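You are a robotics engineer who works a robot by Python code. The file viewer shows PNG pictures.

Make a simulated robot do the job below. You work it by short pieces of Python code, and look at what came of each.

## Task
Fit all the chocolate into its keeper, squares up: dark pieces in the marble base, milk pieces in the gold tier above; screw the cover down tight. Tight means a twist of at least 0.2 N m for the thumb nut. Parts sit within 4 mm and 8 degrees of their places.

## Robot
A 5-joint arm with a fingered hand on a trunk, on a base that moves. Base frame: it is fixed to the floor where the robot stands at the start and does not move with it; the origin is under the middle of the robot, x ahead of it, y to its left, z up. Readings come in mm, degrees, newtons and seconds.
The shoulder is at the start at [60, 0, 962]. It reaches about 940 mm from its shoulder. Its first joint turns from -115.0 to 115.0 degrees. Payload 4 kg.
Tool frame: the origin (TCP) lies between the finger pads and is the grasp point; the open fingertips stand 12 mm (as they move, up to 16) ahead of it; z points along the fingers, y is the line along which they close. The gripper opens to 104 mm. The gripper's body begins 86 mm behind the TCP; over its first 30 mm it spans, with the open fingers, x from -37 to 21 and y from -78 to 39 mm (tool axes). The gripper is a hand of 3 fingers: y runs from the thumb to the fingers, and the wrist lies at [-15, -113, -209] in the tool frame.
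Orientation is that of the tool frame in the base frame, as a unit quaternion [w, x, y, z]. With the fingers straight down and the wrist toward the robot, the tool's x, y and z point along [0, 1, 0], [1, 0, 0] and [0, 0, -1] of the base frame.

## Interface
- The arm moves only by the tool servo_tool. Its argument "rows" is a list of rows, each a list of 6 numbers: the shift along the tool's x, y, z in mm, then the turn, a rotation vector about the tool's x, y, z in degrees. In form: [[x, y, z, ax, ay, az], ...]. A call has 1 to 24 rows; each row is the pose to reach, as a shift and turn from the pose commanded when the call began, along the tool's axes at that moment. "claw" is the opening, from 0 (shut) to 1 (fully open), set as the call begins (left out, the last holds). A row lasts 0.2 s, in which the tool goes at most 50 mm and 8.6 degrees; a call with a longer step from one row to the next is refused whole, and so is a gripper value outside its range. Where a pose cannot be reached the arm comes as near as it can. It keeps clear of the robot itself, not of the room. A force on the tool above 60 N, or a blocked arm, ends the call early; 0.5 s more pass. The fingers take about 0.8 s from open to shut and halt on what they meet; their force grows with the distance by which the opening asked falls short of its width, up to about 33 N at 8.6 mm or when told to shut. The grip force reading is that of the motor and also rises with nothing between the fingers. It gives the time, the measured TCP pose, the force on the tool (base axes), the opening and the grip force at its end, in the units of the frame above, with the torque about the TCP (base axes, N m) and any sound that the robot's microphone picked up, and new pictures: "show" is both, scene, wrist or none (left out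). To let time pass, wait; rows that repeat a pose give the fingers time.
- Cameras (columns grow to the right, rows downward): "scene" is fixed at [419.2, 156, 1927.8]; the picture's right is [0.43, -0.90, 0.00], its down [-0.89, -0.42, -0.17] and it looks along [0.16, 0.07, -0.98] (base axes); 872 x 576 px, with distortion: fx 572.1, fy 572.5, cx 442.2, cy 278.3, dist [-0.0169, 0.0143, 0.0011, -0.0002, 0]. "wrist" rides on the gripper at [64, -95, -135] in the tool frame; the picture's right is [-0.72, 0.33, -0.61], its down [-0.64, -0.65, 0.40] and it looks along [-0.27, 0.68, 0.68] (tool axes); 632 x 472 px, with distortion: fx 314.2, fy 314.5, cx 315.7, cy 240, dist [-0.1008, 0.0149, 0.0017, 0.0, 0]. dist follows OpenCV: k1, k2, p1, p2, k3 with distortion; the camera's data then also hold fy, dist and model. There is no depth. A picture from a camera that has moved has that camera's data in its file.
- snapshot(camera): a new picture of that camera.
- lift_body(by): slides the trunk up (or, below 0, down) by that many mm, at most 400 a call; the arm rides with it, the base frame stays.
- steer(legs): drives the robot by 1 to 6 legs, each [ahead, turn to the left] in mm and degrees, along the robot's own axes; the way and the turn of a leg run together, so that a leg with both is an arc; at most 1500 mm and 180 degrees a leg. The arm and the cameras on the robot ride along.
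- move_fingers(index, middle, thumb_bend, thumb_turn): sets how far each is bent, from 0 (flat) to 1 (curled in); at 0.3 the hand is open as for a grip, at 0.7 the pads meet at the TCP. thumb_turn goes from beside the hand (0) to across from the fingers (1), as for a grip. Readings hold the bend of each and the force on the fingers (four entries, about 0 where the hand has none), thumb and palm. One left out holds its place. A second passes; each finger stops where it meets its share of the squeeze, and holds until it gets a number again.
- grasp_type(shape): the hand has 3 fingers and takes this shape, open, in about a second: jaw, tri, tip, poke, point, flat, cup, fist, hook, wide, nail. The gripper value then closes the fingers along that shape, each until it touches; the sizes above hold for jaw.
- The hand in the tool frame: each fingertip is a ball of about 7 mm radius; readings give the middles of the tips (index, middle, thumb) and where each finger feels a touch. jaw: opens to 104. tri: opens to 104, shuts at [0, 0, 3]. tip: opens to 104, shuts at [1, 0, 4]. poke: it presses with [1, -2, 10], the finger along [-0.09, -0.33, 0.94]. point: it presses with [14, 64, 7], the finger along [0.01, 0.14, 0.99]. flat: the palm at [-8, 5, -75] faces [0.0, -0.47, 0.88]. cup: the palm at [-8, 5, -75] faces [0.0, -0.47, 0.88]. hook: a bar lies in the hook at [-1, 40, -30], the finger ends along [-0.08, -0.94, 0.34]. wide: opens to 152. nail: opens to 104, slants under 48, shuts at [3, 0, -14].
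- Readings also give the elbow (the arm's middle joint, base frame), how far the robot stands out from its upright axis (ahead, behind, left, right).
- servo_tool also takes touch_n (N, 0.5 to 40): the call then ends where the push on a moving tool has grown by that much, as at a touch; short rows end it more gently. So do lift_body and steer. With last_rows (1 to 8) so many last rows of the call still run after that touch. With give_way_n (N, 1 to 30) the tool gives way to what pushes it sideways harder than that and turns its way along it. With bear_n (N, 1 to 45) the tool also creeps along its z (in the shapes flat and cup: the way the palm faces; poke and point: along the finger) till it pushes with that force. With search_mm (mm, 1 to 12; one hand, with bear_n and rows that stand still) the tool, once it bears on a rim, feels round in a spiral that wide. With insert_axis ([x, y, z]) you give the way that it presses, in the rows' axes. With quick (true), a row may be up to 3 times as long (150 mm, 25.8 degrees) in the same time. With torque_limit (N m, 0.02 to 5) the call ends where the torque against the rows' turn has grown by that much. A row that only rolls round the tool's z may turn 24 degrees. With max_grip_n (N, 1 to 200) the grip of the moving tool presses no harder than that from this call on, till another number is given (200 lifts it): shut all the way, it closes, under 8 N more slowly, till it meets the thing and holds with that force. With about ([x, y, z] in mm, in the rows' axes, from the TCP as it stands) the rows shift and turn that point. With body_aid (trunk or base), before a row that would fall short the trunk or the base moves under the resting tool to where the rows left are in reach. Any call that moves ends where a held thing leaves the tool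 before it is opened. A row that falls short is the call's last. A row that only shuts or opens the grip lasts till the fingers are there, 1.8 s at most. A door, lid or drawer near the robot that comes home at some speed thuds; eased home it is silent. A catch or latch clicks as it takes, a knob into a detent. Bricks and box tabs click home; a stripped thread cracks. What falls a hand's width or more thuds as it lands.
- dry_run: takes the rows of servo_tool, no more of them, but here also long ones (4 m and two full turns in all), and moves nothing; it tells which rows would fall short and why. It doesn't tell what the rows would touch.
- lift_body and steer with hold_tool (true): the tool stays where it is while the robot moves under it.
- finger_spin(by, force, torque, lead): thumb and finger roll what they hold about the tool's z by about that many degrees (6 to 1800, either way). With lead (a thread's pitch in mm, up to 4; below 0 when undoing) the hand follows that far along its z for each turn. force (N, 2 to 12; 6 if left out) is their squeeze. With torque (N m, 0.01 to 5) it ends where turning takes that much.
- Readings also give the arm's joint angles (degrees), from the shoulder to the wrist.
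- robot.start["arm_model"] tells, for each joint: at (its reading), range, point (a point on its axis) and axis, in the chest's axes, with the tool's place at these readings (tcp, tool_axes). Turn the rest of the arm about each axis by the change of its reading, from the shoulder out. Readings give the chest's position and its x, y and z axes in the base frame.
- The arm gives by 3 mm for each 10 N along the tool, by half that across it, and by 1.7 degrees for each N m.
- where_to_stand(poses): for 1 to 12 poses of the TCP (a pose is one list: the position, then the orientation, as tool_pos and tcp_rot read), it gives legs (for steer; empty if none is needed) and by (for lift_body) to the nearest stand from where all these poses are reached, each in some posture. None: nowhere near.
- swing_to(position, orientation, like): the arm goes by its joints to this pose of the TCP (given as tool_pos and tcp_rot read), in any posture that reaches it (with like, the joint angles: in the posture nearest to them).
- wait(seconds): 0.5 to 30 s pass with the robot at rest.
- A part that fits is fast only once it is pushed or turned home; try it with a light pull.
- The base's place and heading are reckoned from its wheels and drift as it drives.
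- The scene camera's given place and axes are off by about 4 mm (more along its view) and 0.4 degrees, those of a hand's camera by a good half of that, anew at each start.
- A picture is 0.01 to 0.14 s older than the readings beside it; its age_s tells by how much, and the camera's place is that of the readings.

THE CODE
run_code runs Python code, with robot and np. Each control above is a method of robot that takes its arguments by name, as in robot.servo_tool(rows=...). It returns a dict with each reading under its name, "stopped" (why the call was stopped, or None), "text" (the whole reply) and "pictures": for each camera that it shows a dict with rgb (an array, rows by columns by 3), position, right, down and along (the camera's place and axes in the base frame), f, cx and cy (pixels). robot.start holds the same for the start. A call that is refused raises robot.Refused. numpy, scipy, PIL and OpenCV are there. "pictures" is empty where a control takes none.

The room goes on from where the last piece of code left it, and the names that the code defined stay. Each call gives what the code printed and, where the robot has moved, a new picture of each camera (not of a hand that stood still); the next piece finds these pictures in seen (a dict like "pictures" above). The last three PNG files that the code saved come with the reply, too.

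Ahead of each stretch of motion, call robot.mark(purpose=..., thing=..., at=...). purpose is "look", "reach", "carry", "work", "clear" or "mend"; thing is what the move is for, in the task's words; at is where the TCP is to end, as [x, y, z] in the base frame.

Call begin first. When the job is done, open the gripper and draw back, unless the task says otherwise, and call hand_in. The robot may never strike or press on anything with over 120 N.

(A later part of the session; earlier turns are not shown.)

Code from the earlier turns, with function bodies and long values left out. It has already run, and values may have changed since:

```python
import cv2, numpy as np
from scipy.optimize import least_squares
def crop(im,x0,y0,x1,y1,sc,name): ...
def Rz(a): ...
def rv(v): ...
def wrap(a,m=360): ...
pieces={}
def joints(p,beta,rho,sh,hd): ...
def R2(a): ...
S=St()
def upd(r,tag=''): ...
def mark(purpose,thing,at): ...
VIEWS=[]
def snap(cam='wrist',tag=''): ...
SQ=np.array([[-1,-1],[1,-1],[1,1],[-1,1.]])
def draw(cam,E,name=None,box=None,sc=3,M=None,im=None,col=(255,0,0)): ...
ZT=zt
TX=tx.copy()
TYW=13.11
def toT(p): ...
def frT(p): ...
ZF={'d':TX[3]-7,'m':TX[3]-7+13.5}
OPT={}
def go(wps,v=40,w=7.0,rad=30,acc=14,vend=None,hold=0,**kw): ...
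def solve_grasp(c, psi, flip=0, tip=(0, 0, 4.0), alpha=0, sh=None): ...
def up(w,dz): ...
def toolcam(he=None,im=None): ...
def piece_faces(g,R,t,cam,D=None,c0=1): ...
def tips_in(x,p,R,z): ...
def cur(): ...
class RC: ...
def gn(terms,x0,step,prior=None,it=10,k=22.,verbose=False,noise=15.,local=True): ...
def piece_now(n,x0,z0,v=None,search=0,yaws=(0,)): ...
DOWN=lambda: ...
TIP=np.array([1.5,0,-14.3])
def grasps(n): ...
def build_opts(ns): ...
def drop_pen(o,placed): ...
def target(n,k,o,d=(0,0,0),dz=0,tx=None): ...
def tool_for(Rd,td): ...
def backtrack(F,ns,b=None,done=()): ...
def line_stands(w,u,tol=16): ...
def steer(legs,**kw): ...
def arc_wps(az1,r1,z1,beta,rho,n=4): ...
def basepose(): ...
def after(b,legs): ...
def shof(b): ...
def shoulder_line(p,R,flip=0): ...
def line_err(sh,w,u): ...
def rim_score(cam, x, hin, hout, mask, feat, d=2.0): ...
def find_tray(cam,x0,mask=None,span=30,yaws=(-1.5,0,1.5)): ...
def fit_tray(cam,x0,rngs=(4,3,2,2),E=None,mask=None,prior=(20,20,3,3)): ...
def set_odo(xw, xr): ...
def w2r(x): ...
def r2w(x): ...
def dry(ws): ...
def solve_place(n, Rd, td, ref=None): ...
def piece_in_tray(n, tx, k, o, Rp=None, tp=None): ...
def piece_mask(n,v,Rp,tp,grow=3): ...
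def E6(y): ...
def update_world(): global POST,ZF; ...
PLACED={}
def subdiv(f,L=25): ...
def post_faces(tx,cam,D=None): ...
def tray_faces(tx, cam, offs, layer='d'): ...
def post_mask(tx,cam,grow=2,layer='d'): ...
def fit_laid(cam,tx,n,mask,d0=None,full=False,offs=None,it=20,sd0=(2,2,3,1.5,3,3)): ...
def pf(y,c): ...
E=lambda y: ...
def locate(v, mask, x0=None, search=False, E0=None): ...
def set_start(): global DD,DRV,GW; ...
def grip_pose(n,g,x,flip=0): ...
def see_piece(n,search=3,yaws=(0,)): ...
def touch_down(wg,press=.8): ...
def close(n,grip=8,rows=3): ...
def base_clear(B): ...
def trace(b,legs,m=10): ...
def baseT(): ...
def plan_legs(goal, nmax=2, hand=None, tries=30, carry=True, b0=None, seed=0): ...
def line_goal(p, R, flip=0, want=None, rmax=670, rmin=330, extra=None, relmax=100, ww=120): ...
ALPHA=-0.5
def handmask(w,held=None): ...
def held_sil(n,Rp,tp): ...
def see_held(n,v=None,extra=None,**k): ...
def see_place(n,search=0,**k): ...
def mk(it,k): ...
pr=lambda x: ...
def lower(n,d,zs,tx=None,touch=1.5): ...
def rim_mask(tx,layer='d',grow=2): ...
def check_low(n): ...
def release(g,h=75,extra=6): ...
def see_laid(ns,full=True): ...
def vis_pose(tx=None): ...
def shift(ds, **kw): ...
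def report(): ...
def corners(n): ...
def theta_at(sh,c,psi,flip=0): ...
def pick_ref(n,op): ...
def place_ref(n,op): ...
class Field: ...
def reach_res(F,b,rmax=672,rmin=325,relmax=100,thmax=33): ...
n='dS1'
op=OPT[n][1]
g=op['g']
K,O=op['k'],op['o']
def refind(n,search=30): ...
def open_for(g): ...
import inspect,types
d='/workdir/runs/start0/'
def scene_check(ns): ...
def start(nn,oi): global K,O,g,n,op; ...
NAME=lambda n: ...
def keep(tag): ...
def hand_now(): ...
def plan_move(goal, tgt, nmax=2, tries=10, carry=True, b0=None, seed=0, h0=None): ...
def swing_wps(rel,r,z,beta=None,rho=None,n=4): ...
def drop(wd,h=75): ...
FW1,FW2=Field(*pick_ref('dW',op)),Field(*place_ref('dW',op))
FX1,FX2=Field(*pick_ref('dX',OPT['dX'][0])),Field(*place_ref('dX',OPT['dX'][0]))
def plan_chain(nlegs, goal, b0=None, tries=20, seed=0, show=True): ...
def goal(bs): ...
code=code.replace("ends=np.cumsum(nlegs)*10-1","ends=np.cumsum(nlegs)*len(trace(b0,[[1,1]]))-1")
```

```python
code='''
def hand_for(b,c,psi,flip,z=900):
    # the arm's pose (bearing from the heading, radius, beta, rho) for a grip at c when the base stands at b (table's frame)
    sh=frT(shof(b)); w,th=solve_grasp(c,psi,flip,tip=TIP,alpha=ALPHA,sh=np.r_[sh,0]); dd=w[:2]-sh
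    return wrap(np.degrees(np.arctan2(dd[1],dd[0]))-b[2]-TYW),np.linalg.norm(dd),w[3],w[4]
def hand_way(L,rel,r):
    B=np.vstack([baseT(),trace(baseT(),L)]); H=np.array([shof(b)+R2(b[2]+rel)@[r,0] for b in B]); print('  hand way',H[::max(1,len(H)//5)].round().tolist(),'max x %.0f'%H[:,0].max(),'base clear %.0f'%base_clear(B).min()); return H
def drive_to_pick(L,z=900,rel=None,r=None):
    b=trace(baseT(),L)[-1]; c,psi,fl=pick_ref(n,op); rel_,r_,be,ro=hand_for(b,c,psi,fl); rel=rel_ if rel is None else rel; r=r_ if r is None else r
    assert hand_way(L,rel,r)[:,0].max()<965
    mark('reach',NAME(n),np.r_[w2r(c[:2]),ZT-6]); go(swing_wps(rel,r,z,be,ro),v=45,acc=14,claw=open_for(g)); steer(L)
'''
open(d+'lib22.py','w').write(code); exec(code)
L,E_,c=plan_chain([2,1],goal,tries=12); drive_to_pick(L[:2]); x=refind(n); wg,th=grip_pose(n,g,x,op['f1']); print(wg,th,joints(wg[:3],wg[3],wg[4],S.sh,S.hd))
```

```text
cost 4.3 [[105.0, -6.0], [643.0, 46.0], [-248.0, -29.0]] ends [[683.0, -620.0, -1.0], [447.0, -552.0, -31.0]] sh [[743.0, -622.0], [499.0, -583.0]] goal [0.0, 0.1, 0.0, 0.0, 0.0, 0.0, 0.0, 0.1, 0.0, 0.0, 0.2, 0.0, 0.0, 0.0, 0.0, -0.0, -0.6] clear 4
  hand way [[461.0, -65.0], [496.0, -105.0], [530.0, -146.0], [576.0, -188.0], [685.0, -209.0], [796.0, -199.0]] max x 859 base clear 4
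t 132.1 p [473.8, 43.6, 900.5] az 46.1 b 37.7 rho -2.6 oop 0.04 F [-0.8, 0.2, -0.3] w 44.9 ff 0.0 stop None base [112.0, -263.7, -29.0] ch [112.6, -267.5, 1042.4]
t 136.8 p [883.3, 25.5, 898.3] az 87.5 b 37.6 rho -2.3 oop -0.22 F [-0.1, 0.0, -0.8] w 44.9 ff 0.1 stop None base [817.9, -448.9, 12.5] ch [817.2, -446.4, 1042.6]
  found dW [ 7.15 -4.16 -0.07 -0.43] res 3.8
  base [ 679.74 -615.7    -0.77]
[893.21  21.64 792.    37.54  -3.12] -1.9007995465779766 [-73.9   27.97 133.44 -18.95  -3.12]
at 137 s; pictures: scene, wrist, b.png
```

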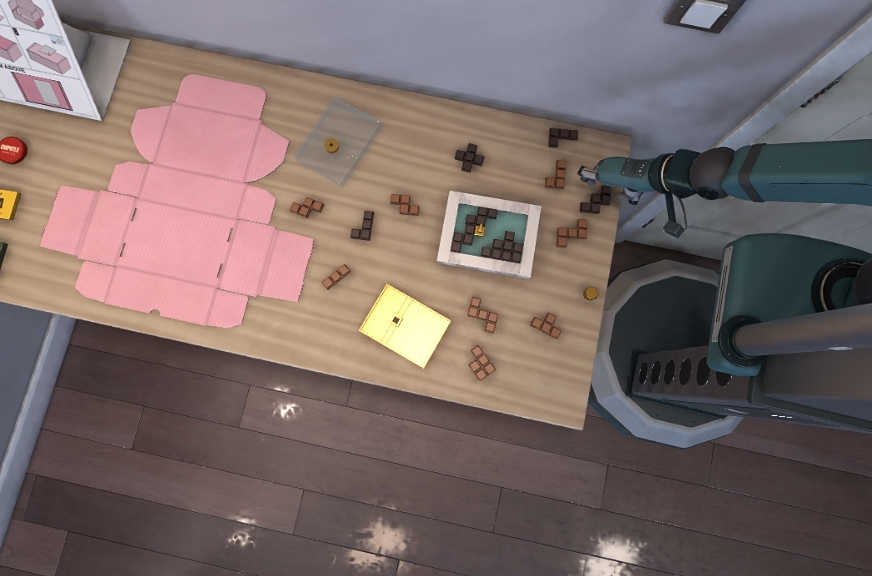

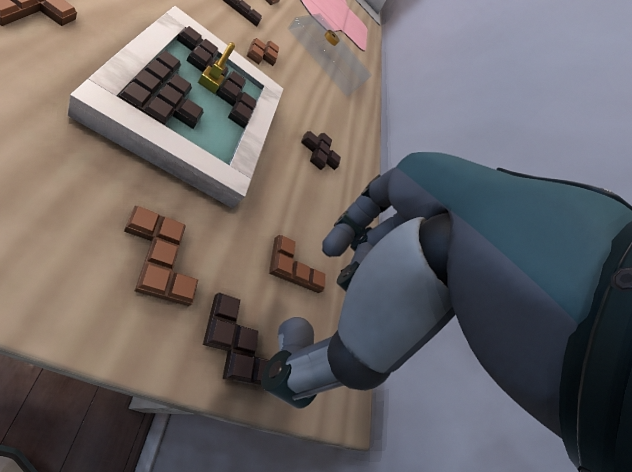

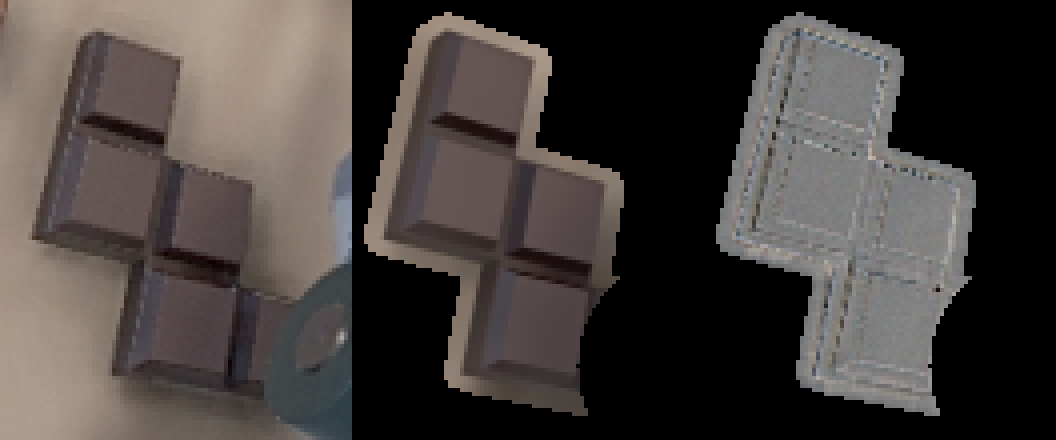

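```python
v=VIEWS[-1]; od=(S.Ra,S.ta.copy(),S.za); m_=handmask(S.r['fingertips']); tx,c2=locate(v,m_,search=8)
for k_ in ['dS2','dF','dI','dS1']:
    a=fit_laid(c2,tx,k_,m_); print(k_,a[0][:3],a[1][:3],a[2])
go([up(wg,60),up(wg,18)],v=30,rad=30,acc=10); set_odo(np.r_[pieces[n]['x'],ZT],x); x=see_piece(n,4); wg,th=grip_pose(n,g,x,op['f1']); print(wg-cur(),th)
```

```text
  tray moved [-0.71 -0.25  0.27 -0.52] tilt [-0.02 -0.  ] sd [0.05 0.1  0.03 0.08] res 0.04 n 317
dS2 [-0.21 -0.06 -0.81] [0.01 0.01 0.04] 4.866201341911507
dF [ 0.14  0.52 -0.49] [0.01 0.01 0.02] 4.475929251476018
dI [-0.09  0.42 -1.77] [0.01 0.01 0.03] 5.244343039708619
dS1 [ 0.98  1.47 -0.04] [0.01 0.02 0.04] 4.690920137681244
t 138.5 p [892.8, 21.0, 811.8] az 86.3 b 37.6 rho -3.1 oop -0.09 F [-0.2, -0.1, -0.1] w 44.9 ff 0.2 stop None base [817.9, -448.9, 12.5] ch [817.3, -446.3, 1042.6]
  seen dW [-0.38 -0.89  0.19  2.  ] res 3.5 tips [-18.84  48.32  25.42 -40.75  -7.75  25.48]
[  0.02  -0.36 -17.8   -0.09  -0.22] -1.9986073261779966
at 138 s; pictures: scene, wrist, b.png
```

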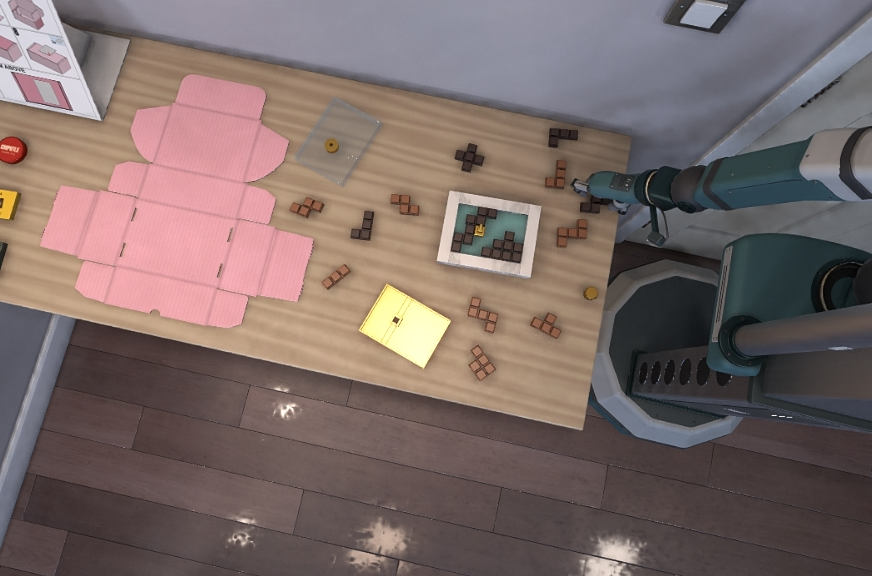

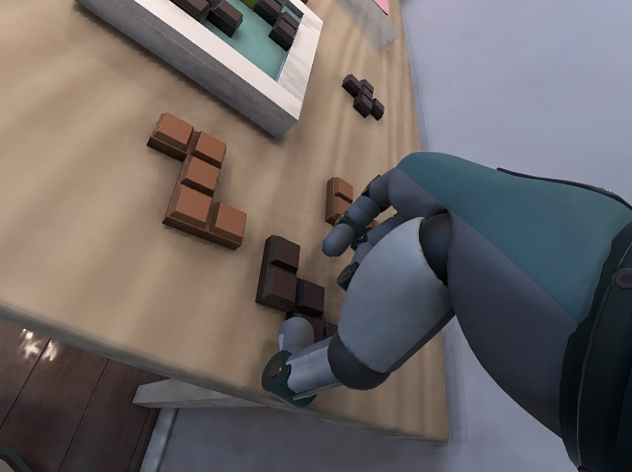

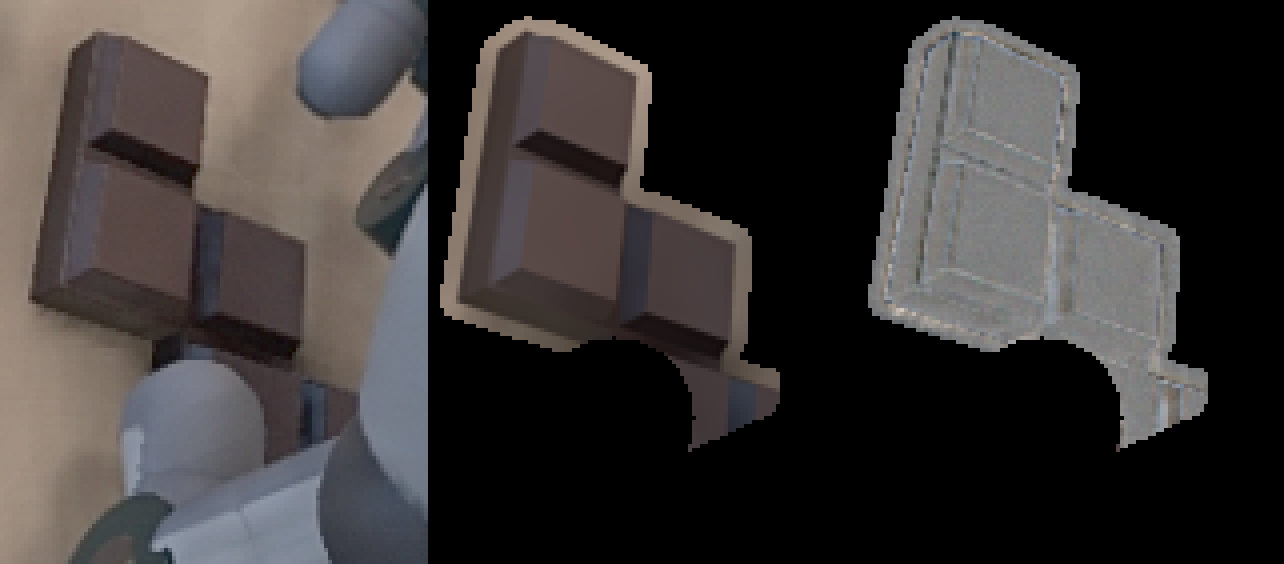

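```python
PLACED['dS2']=(*PLACED['dS2'][:2],np.array([-.16,-.06,-.87])); PLACED['dF']=(*PLACED['dF'][:2],np.array([.15,.5,-.4])); PLACED['dI']=(*PLACED['dI'][:2],np.array([-.05,.38,-1.7])); PLACED['dS1']=(*PLACED['dS1'][:2],np.array([.97,1.4,-.04]))
def pick(grip=8,h=105):
    touch_down(wg); close(n,grip)
    mark('carry',NAME(n),w2r(place_ref(n,op)[0][:2]).tolist()+[ZF[n[0]]+5])
    go([up(cur(),h)],v=30,acc=7); see_held(n)
pick()
```

```text
touch at -0.9 [-0.4, -0.9, 2.6] [0.0, 0.1, 0.1, 0.1, 2.3, 0.0] [None, None, [-2.5, -24.3, -5.8]] 
  closed 142.3 24.3 0.0 [1.5, 0.0, 0.0, 0.1, 1.6, 0.0] [[6.3, 12.7, -7.8], None, [2.1, -21.8, -6.9]] [0.3, 0.28, 2.29] None
  moved [ 0.4   0.65  1.2  -0.88] tips [-24.26  35.83   6.11 -37.56   0.53   8.14]
t 144.4 p [893.7, 22.4, 895.7] az 86.1 b 37.5 rho -3.6 oop -0.01 F [-0.1, 0.1, 0.4] w 15.1 ff 7.6 stop None base [817.9, -448.9, 12.5] ch [817.3, -446.3, 1042.6]
  held shift [-0.56 -0.19  0.26  6.12  0.97  1.8 ] res 3.5 tips [-25.62  36.21   7.74 -35.75   6.18   6.71] [10.5, 11.1] [[1.6, 11.4, -10.6], None, [3.0, -12.9, -13.6]]
at 144 s; pictures: scene, wrist, b.png
```

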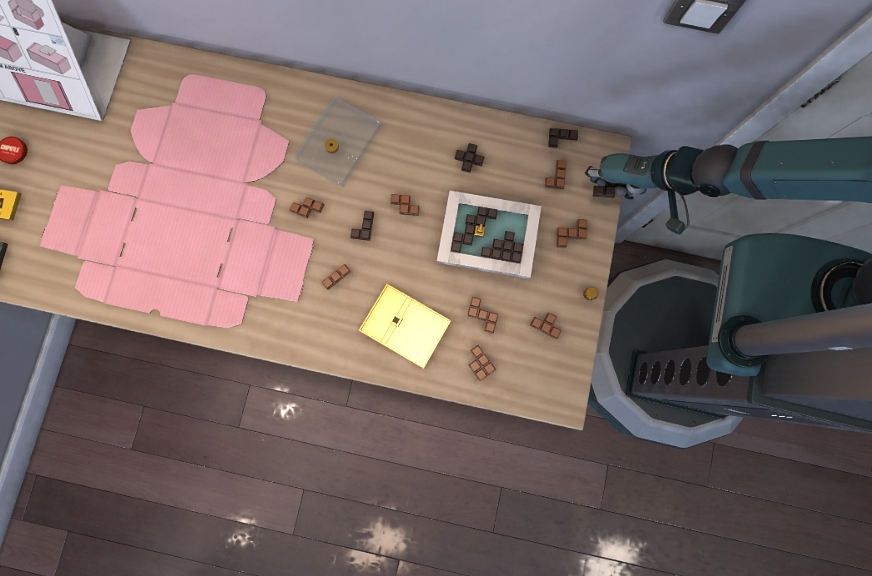

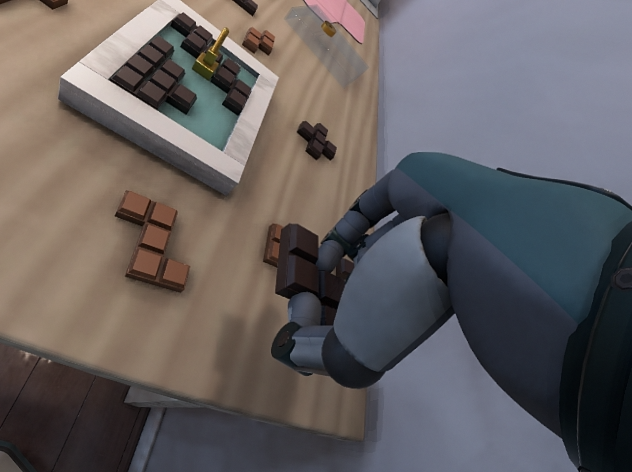

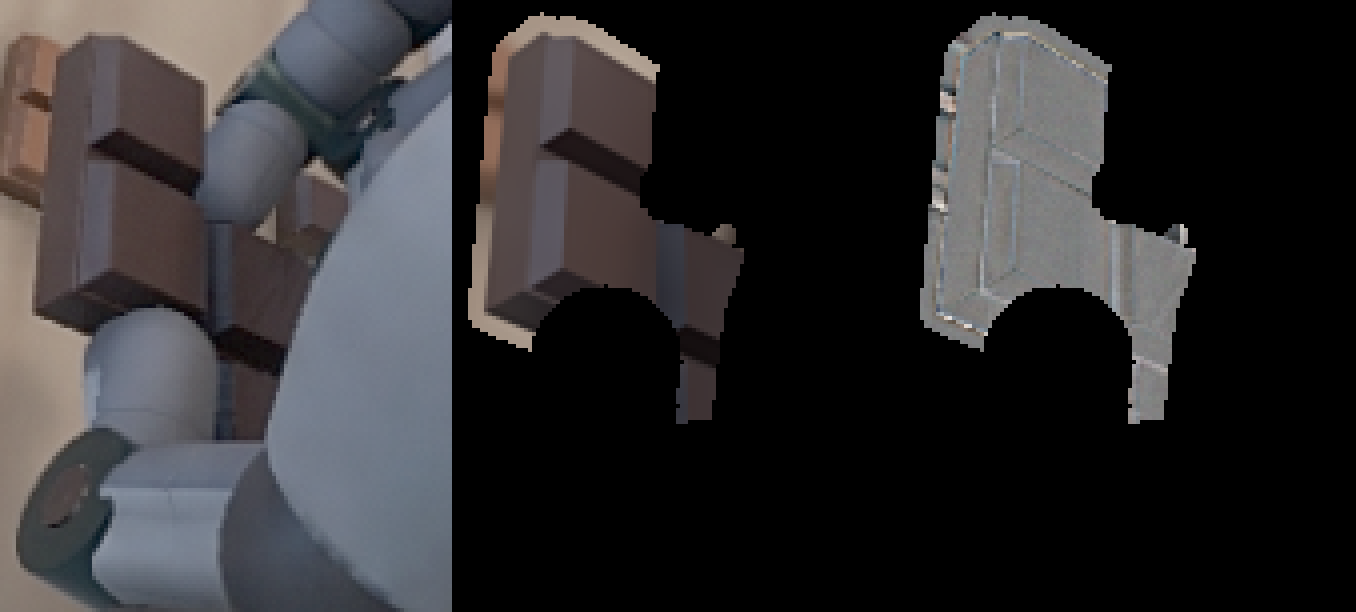

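```python
code='''
def close(n,grip=8,rows=4):
    r=robot.servo_tool(rows=[[0.]*6]*rows,claw=0,max_grip_n=grip,bear_n=3,insert_axis=DOWN()); upd(r,'close')
    for k in range(2):
        if r['finger_force']>.6*grip: break
        r=robot.servo_tool(rows=[[0.]*6]*2,claw=0,max_grip_n=grip,bear_n=3,insert_axis=DOWN()); upd(r,'close')
    print('  closed',r['time_s'],r['width'],r['finger_force'],r['finger forces'],r.get('touch'),r.get('mean force'),r['stopped'])
    v=snap(); x,c=piece_now(n,S.x,S.x[3],v,2); S.Rp=S.R.T@Rz(x[2]); S.tp=S.R.T@(np.array([x[0],x[1],x[3]])-S.p); print('  moved',x-S.x,'tips',tips_in(x,S.p,S.R,x[3])[[0,2]].ravel())
    assert r['finger_force']>.6*grip and r['width']>8
def boxes(n,k,o,dd):
    # the slab of a piece as rectangles, in the tray's axes
    gg=pieces[n]['g']; cs=set(map(tuple,gg.tolist())); cg=gg.mean(0)*20; out=[]
    for c in cs:
        for e in ((1,0),(0,1)):
            if (c[0]+e[0],c[1]+e[1]) in cs:
                q=(np.array(c)+np.array(e)/2)*20+SQ*(9.53+10*np.array(e)); out.append((q-cg)@R2(90*k+dd[2]).T+o*20+R2(90*k)@cg+np.array(dd[:2]))
    return out
def sat(A,B):
    best=-1e9
    for P_,Q in ((A,B),(B,A)):
        e=np.roll(P_,-1,0)-P_; nn=np.c_[e[:,1],-e[:,0]]/np.linalg.norm(e,axis=1)[:,None]; best=max(best,((Q@nn.T).min(0)-(P_*nn).sum(1)).max())
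    return best
def gaps(n,k,o,dd,placed=None):
    placed=PLACED if placed is None else placed; A=boxes(n,k,o,dd); out={}; hi=TX[4:6] if n[0]=='d' else np.array(TIN); V=np.vstack(A)
    out['x+'],out['y+']=hi-V.max(0); out['x-'],out['y-']=hi+V.min(0); out['post']=min(sat(a,SQ*9.45+[0,20]) for a in A)
    for m in placed:
        if m[0]==n[0] and m!=n: out[m]=min(sat(a,b) for a in A for b in boxes(m,*placed[m]))
    return {k:round(float(v),2) for k,v in out.items() if v<4}
def best_d(n,k,o,w=.25):
    from scipy.optimize import minimize
    def f(dd):
        A=boxes(n,k,o,dd); hi=TX[4:6] if n[0]=='d' else np.array(TIN); V=np.vstack(A); v=list((hi-V).ravel())+list((hi+V).ravel())+[sat(a,b) for a in A for b in near]
        return np.log(np.exp(-np.array(v)/.12).sum()+1e-3)*.12+w*(dd[0]**2+dd[1]**2+(dd[2]*.4)**2)*.3
    A0=boxes(n,k,o,[0,0,0]); near=[b for b in [SQ*9.45+[0,20]]+[b for m in PLACED if m[0]==n[0] and m!=n for b in boxes(m,*PLACED[m])] if min(sat(a,b) for a in A0)<5]
    dd=minimize(f,[0,0,0],method='Nelder-Mead',options=dict(initial_simplex=np.vstack([np.zeros(3),np.eye(3)*.5]),xatol=.01,fatol=.001)).x; print('  best',dd,gaps(n,k,o,dd)); return dd
'''
open(d+'lib23.py','w').write(code); exec(code)
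dd=best_d(n,K,O)
p,R=tool_for(*target(n,K,O,d=dd))
ex=lambda b:np.r_[reach_res(FX1,b,rmax=665),(FX1(shof(b))[0]-FX2(shof(b))[0])*.7]
L,rel,r_=plan_move(line_goal(p,R,0,extra=ex),toT(p[:2]),tries=8); print(hand_now())
L=plan_legs(line_goal(p,R,0,extra=ex),2,tries=8)
```

```text
best [0.19 0.2  0.16] {'x-': 1.06, 'post': 0.73, 'dS2': 0.34, 'dF': 0.56, 'dS1': 2.06, 'dI': 0.32}
  cost 1.8 [[-253.0, -27.0]] hand rel 89 r 560 end [ 437. -555.  -27.] sh [ 490. -582.] goal [ 0.   0.   0.   0.   0.   0.   0.   0.   0.   0.  -0.4] clear 22 hand way [[753.0, -57.0], [755.0, -63.0], [755.0, -70.0], [755.0, -77.0], [754.0, -84.0]]
  cost 2.1 [[-28.0, -10.0], [-225.0, 0.0]] hand rel 78 r 558 end [ 431. -571.  -11.] sh [ 490. -582.] goal [-0.   0.   0.   0.   0.   0.   0.   0.   0.   0.  -0.4] clear 12 hand way [[859.0, -71.0], [892.0, -88.0], [923.0, -107.0], [812.0, -86.0], [700.0, -65.0]]
[174.3  441.74]
  cost 1.3 [[-253.0, -27.0]] end [ 436.86 -554.64  -27.43] sh [ 490.12 -582.28] goal [-0.    0.    0.    0.    0.    0.03  0.    0.    0.    0.   -0.35] clear 22
  cost 1.7 [[-33.0, -10.0], [-220.0, -1.0]] end [ 431.4  -569.98  -11.77] sh [ 490.14 -582.22] goal [-0.    0.    0.    0.    0.    0.01  0.    0.    0.    0.   -0.35] clear 12
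at 144 s; pictures: none, as the robot has not moved
```

```python
steer(L); see_place(n,search=20); draw(S.cam0,S.E,'a.png',(0,0,632,472),2,S.M); print(baseT())
wp,tilt=solve_place(n,*target(n,K,O,d=dd,tx=S.tx)); print(wp,tilt,joints(wp[:3],wp[3],wp[4],S.sh,S.hd))
```

```text
t 146.3 p [835.3, -54.9, 896.3] az 60.2 b 37.6 rho -3.4 oop -0.02 F [-0.2, -0.4, 0.2] w 15.0 ff 7.9 stop None base [561.6, -443.3, -13.7] ch [561.2, -443.5, 1042.3]
  held shift [ 0.26 -0.07  0.42 -1.46  0.11 -0.92] res 3.2 tips [-25.12  36.09   7.79 -36.56   6.39   5.48] [10.4, 11.0] [[2.4, 11.0, -10.4], None, [3.3, -12.7, -13.7]]
  tray moved [-10.67   0.43   0.66   1.36] tilt [-0.03 -0.04] sd [0.04 0.18 0.05 0.15] res 0.06 n 235
  in tray (array([  62.83, -288.2 ,   83.86]), array([ -3.48,   3.39, -22.14]), (np.float64(81.79741648079175), np.float64(85.90268149690257)))
[ 434.64 -554.5   -27.36]
[694.7  204.72 812.76  42.31  -3.53] 0.77695572902205 [-96.09  46.14  92.04  -0.49  -3.53]
at 146 s; pictures: scene, wrist, b.png, a.png
```

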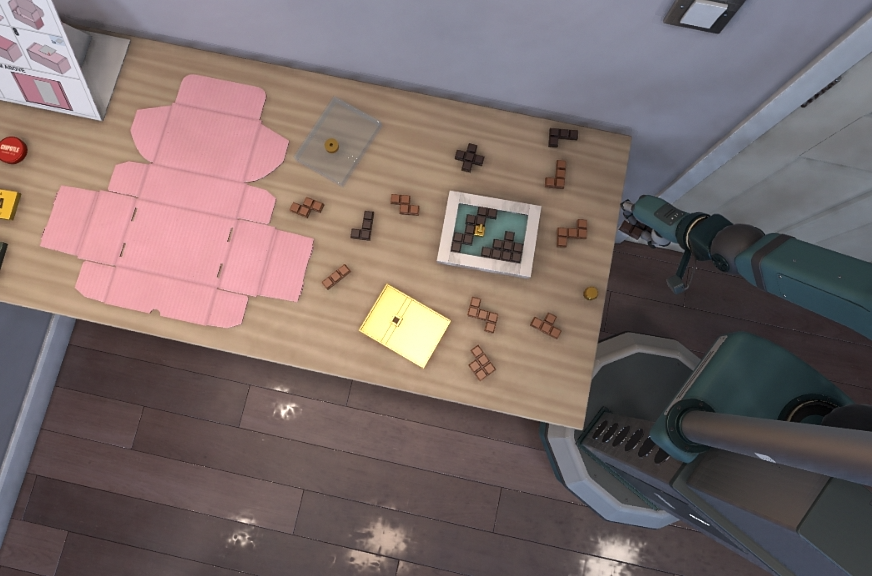

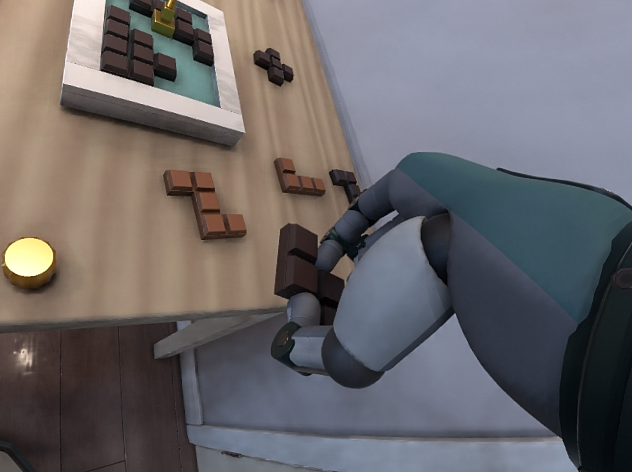

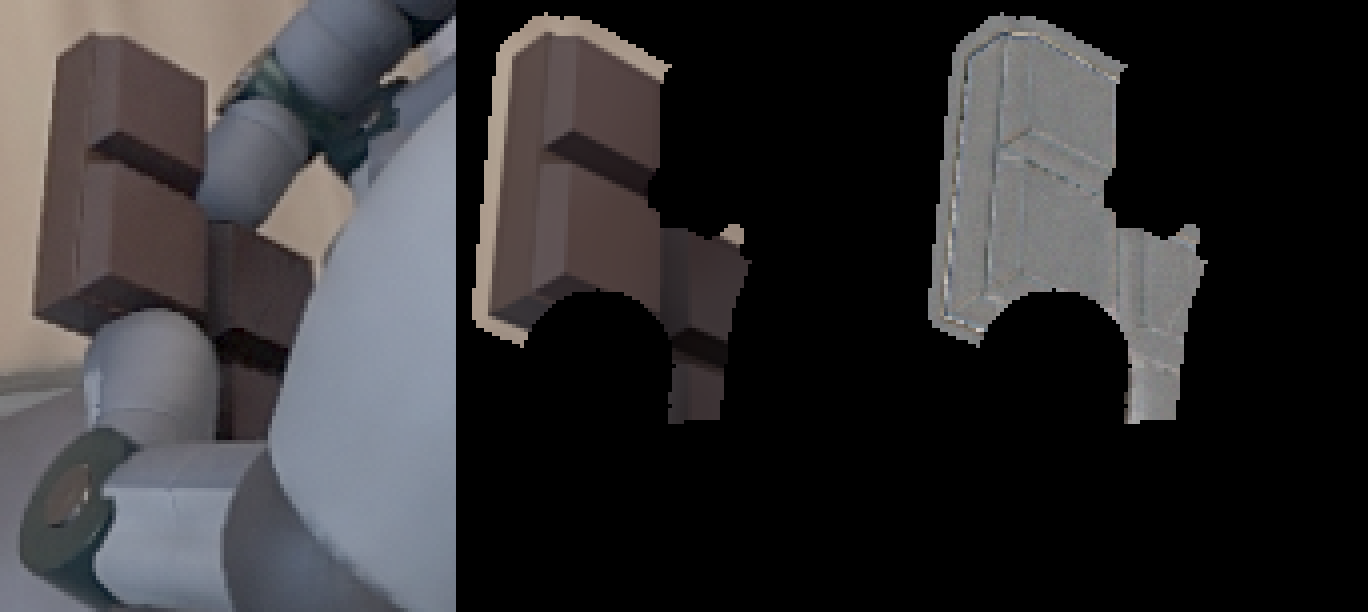

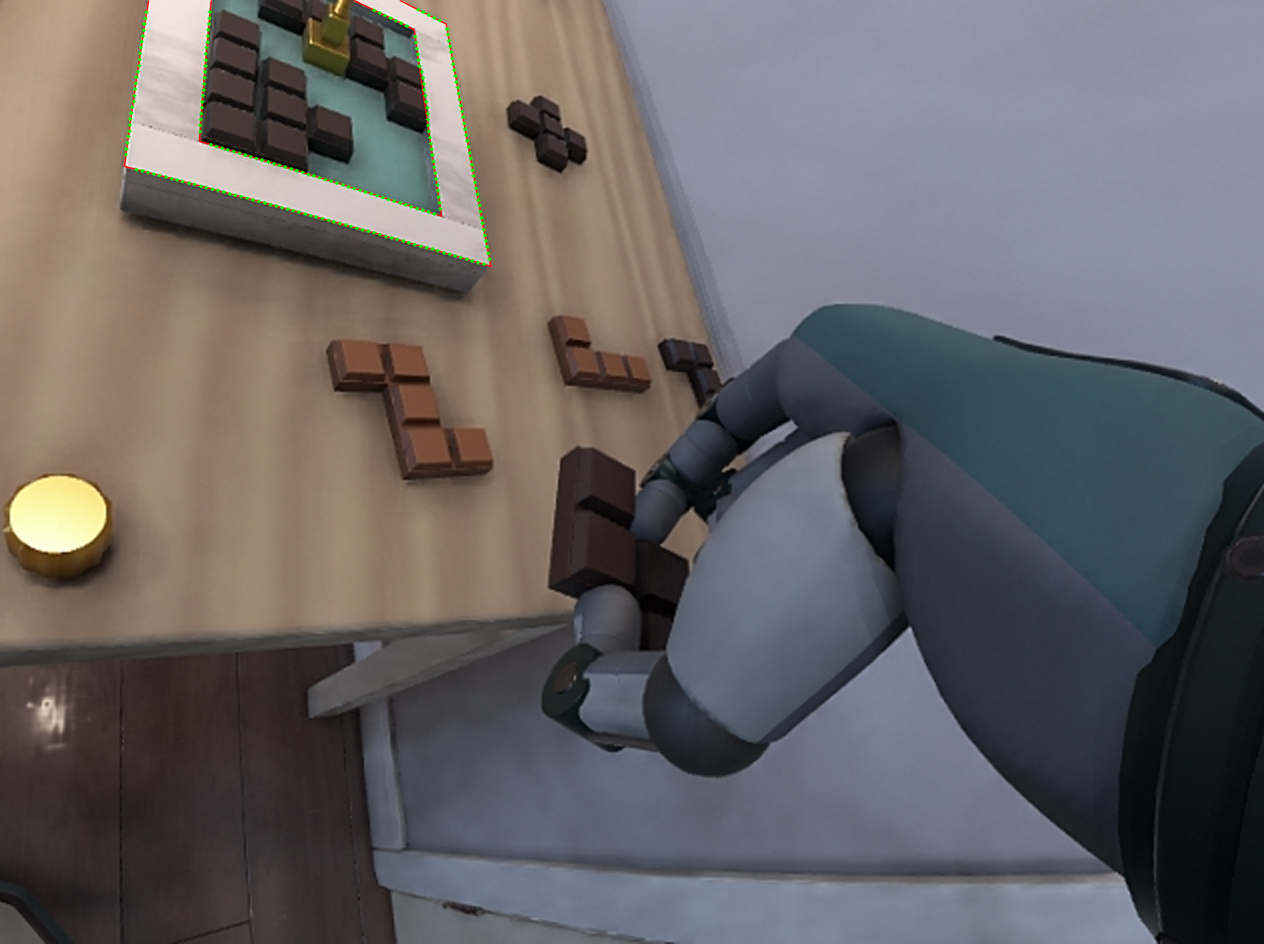

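```python
keep('nut')
go([up(wp,84),up(wp,60)],v=42,rad=20,acc=11); see_place(n,search=6,local_only=True); crop(S.v.im,150,190,420,460,4,'a.png')
wp,tilt=solve_place(n,*target(n,K,O,d=dd,tx=S.tx)); print(wp-cur(),tilt)
```

```text
t 149.2 p [694.7, 204.3, 873.5] az 82.4 b 42.3 rho -3.5 oop 0.06 F [0.4, 0.1, -0.5] w 15.0 ff 8.2 stop None base [561.7, -443.3, -13.7] ch [560.9, -443.5, 1042.3]
  held shift [ 0.08 -0.37 -0.44  0.08 -0.89  0.51] res 3.5 tips [-25.04  36.48   7.42 -36.21   6.68   5.08] [10.7, 10.6] [[1.5, 10.4, -10.4], None, [2.7, -12.2, -14.3]]
  tray moved [ 1.61  0.17 -0.05 -1.02] tilt [ 0.   -0.59] sd [0.05 0.33 0.05 0.22] res 0.08 n 255
  in tray (array([-1.72, -0.41, 62.26]), array([-0.01,  0.02, -0.44]), (np.float64(62.24759025908543), np.float64(62.268177535983796)))
[  1.69   1.05 -62.32   0.01  -0.94] -0.6643938348722234
at 149 s; pictures: scene, wrist, b.png, a.png
```

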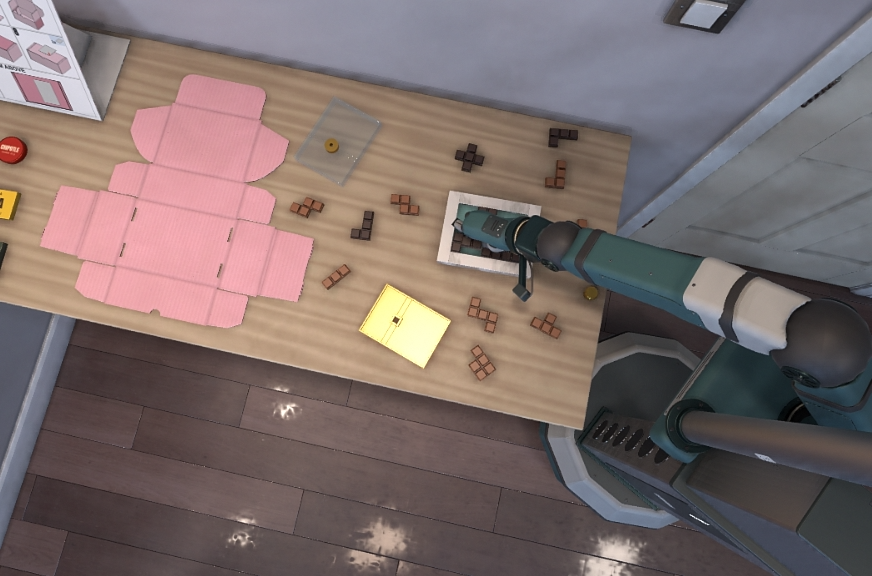

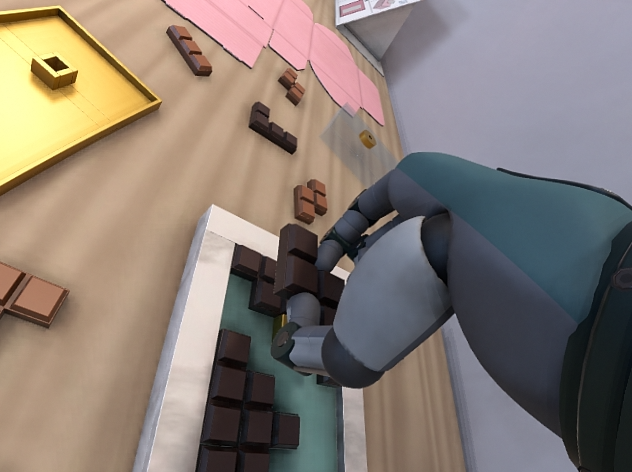

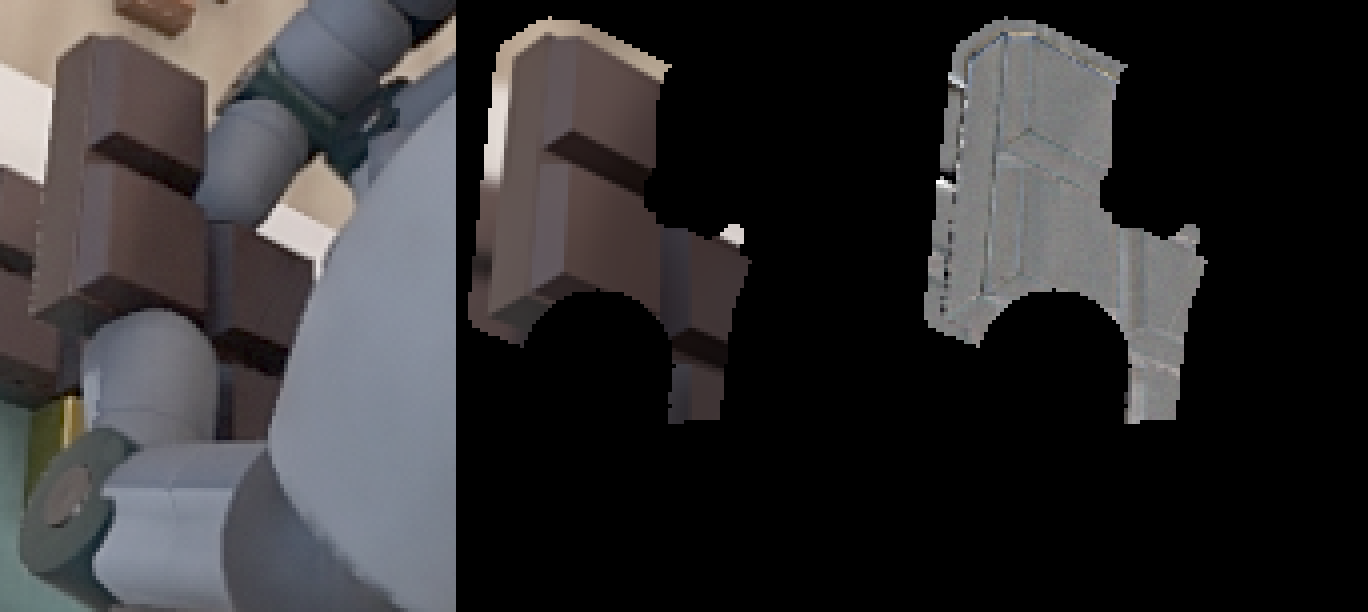

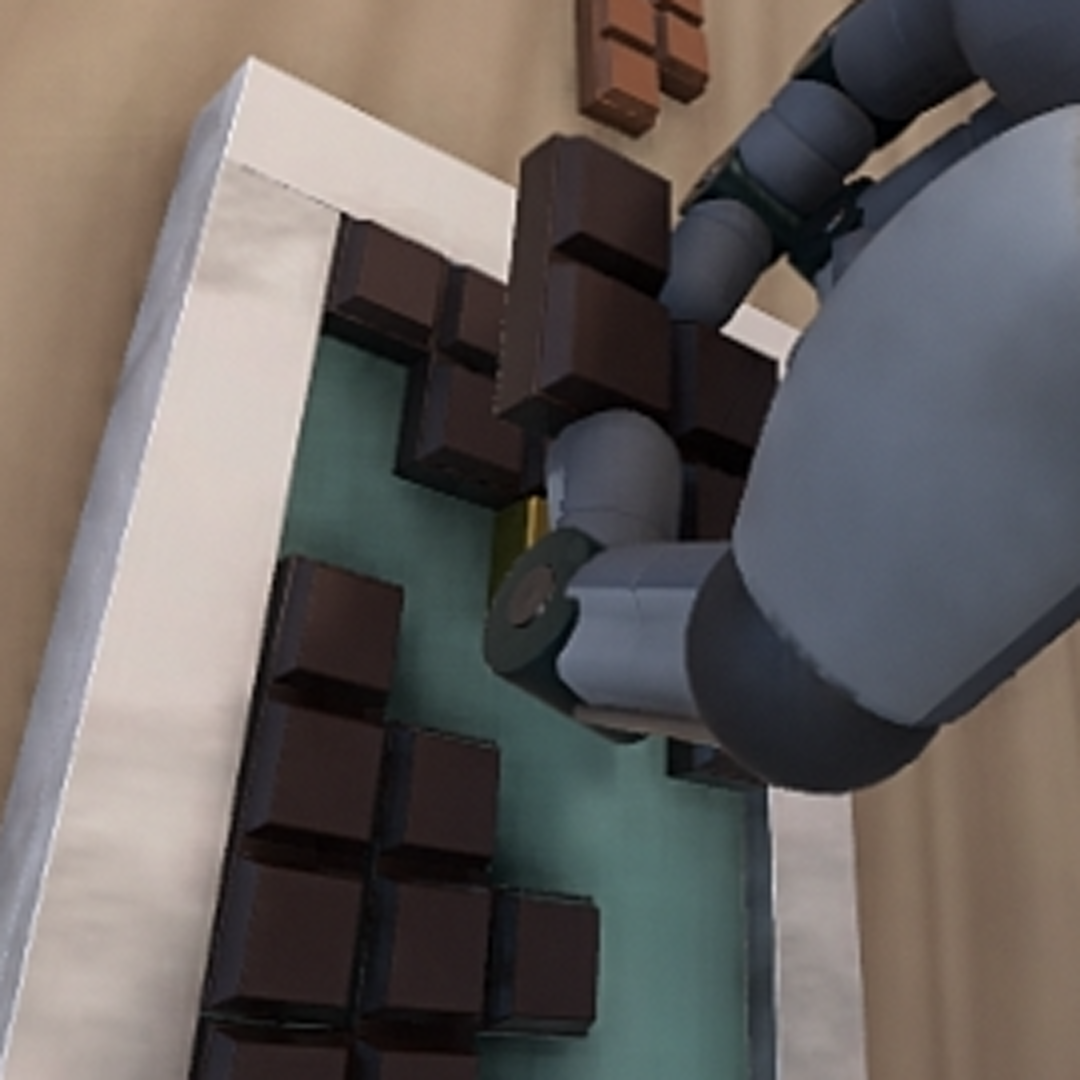

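```python
keep('tier')
code='''
def by_laid(ns,apply=True):
    # the laid pieces as landmarks
    es=[];ws=[]
    for m in ns:
        try: a=fit_laid(S.c2,S.tx,m,S.m)
        except Exception as e: print(m,e); continue
        e=a[0][:3]-PLACED[m][2]; print('   ',m,e.round(2),'sd',a[1][:2].round(2),'%.1f'%a[2],end=';'); es.append(e[:2]); ws.append(1/(a[1][:2]**2+.05**2))
    e=(np.array(es)*ws).sum(0)/np.sum(ws,0); print(' mean',e); S.el=e; return e
'''
open(d+'lib24.py','w').write(code); exec(code)
by_laid(['dS2','dI','dF'])
go([up(wp,40),up(wp,17.5)],v=20,rad=10,acc=7); see_place(n,local_only=True); crop(S.v.im,150,190,420,460,4,'a.png'); by_laid(['dS2','dI','dF']); print(corners(n))
```

```text
dS2 [ 0.26 -0.94 -0.97] sd [0.02 0.02] 4.0;    dI [ 0.22 -1.88  0.59] sd [0.01 0.01] 4.2;    dF [ 0.49 -0.77 -2.62] sd [0.01 0.01] 4.9; mean [ 0.33 -1.2 ]
t 150.7 p [697.3, 205.7, 828.0] az 82.2 b 42.6 rho -4.2 oop 0.15 F [-0.5, -0.2, 0.3] w 15.0 ff 8.2 stop None base [561.7, -443.3, -13.7] ch [560.9, -443.5, 1042.3]
  held shift [ 0.37 -0.51 -0.8  -0.57  0.29 -0.35] res 3.9 tips [-24.44  35.79   6.66 -35.73   7.1    4.49] [10.8, 10.7] [[1.6, 11.2, -9.4], None, [3.4, -13.2, -13.9]]
  tray moved [-0.22  0.61  0.08 -0.05] tilt [ 0.03 -0.27] sd [0.06 0.32 0.05 0.14] res 0.07 n 286
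  in tray (array([ 0.66, -0.66, 17.49]), array([ 0.65, -0.46,  0.33]), (np.float64(17.159461986085375), np.float64(17.824418122612656)))
    dS2 [-0.07 -0.33 -0.25] sd [0.03 0.03] 4.5;    dI [ 0.32 -0.12  0.3 ] sd [0.01 0.01] 4.9;    dF [ 0.62 -0.64 -1.91] sd [0.01 0.01] 5.0; mean [ 0.33 -0.37]
[[-48.83   9.66  17.23]
 [-28.83   9.78  17.39]
 [-28.72 -10.22  17.16]
 [ 10.34 -10.    17.47]
 [ 10.23   9.06  17.69]
 [ -9.77   8.95  17.53]
 [ -9.89  28.94  17.76]
 [-29.88  28.83  17.6 ]
 [-30.    48.83  17.83]
 [-49.06  48.72  17.67]]
at 151 s; pictures: scene, wrist, b.png, a.png
```

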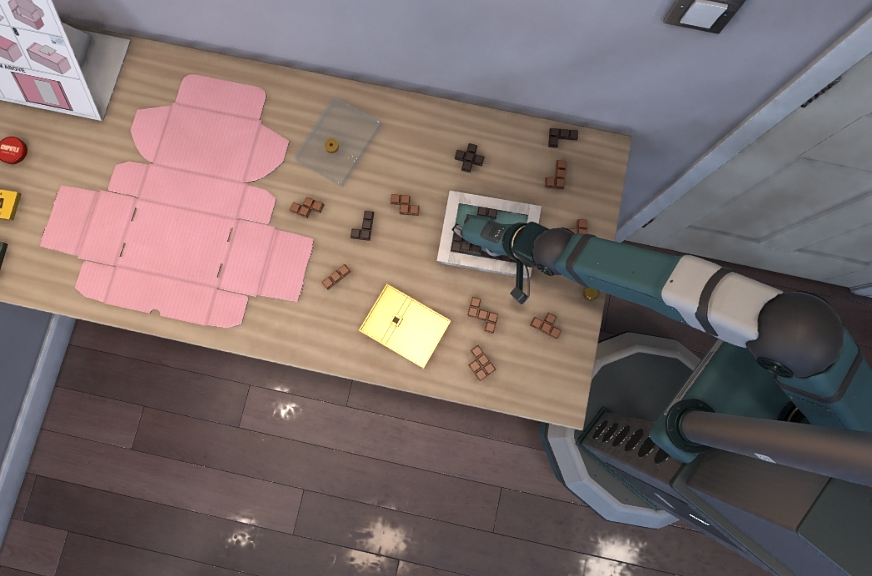

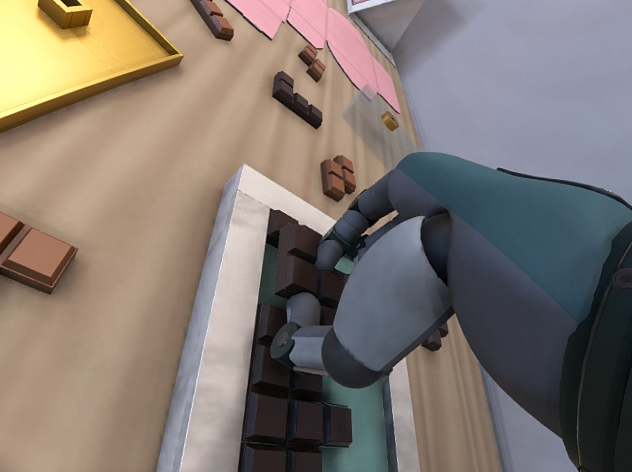

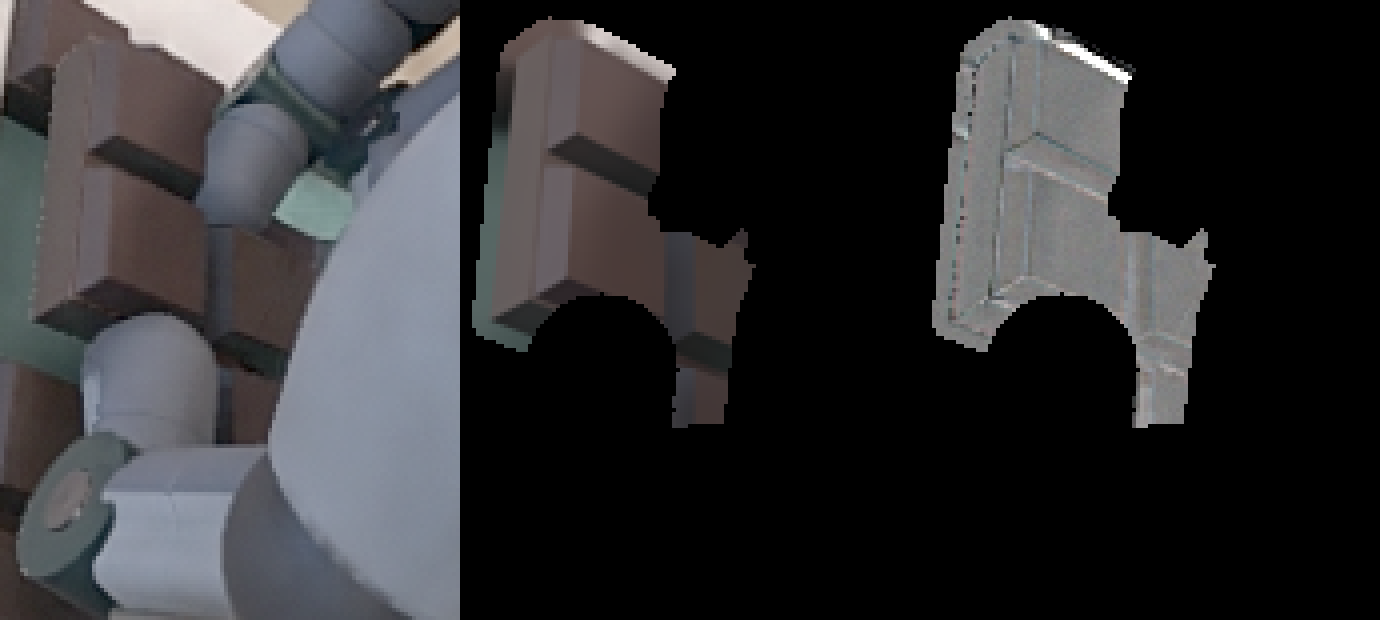

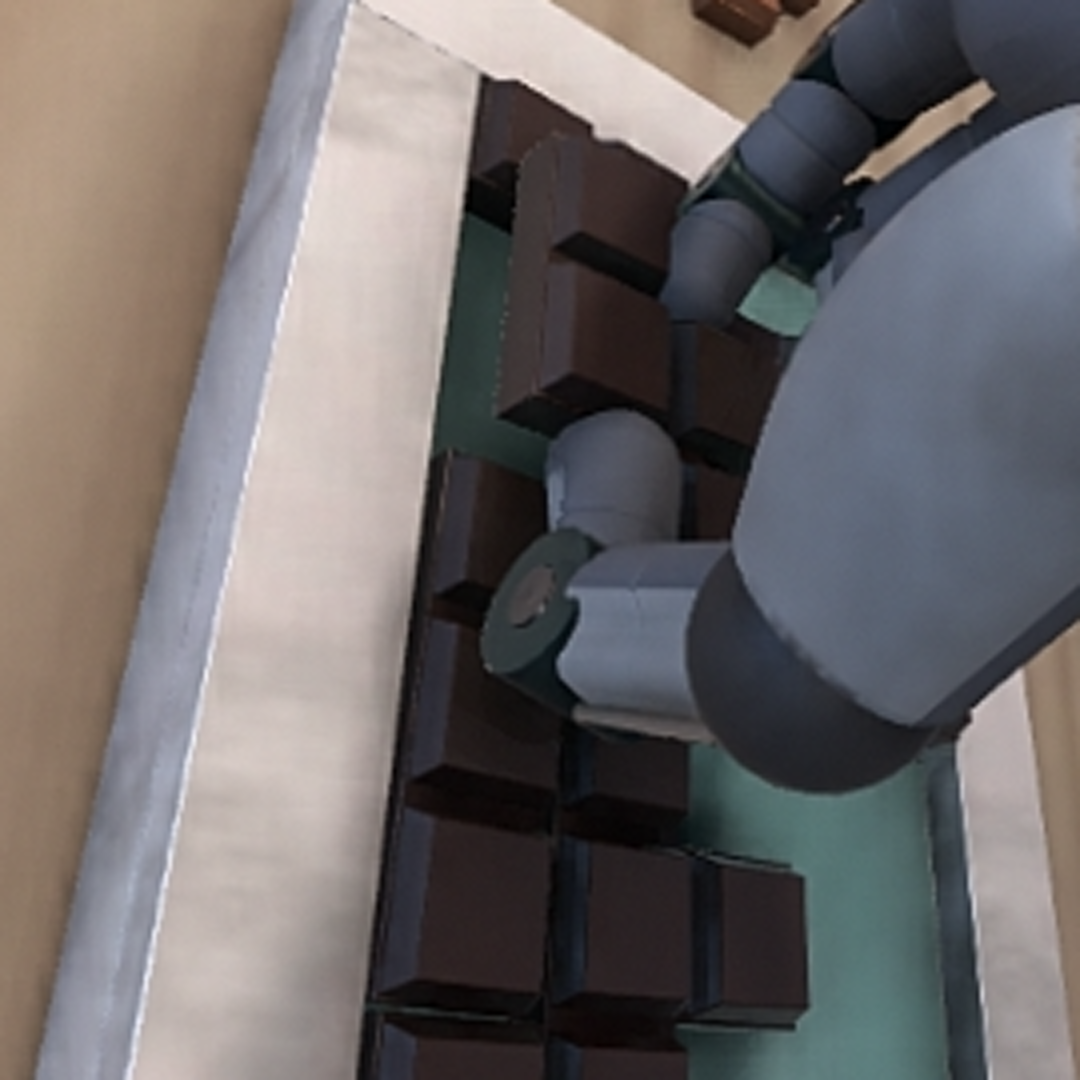

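```python
WV=[v for v in VIEWS if v.kind=='wrist'][-4:]; print([v.rd['time_s'] for v in WV])
cT=toolcam().t
def held_fit2(n,Rp,tp,v,free=(0,1,2,3,4,5),mask=None,sd=(3,3,3,8,8,8)):
    # shifts across and along the camera's ray; turns about the visible part
    cam=toolcam(None,v.im); gg=pieces[n]['g']; m_=handmask(v.rd['fingertips'],held_sil(n,Rp,tp)) if mask is None else mask
    P0=np.array([1.5,0,-14.3]); u=(P0-cam.t)/np.linalg.norm(P0-cam.t); a=np.cross(u,[0,0,1]); a/=np.linalg.norm(a); B=np.c_[a,np.cross(u,a),u]
    pose=lambda x:(rv(x[3:])@Rp,rv(x[3:])@(tp-P0)+P0+B@x[:3]); f=lambda x,c: piece_faces(gg,*pose(x),c); x=np.zeros(6); st=[.2,.2,.4,.5,.5,.5]
    for rep in range(2):
        T=RC(cam,f,x,mask=m_); x,sd_,c=gn([(T,list(free))],x,st,it=15,prior=lambda x:x/np.array(sd))
    S.T=T; S.fx=x; return (*pose(x),x,sd_,c)
for v in WV:
    a=held_fit2(n,S.Rp,S.tp,v); b=held_fit2(n,S.Rp,S.tp,v,free=(0,1)); print(a[2],'%.2f'%a[4],'|',b[2][:2],'%.2f'%b[4])
```

```text
[144.4, 146.3, 149.2, 150.7]
[-0.18  0.23  1.11  1.91  0.6   0.76] 3.54 | [-0.28  0.49] 4.14
[-0.07 -0.08  0.53  0.94  0.2   0.15] 3.12 | [-0.2  -0.04] 3.43
[-0.16 -0.07  0.37  0.66 -0.53  0.52] 3.51 | [-0.27 -0.09] 3.84
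[ 0.08 -0.17  0.84 -0.05  0.82 -0.14] 3.91 | [-0. -0.] 3.92
at 151 s; pictures: none, as the robot has not moved
```

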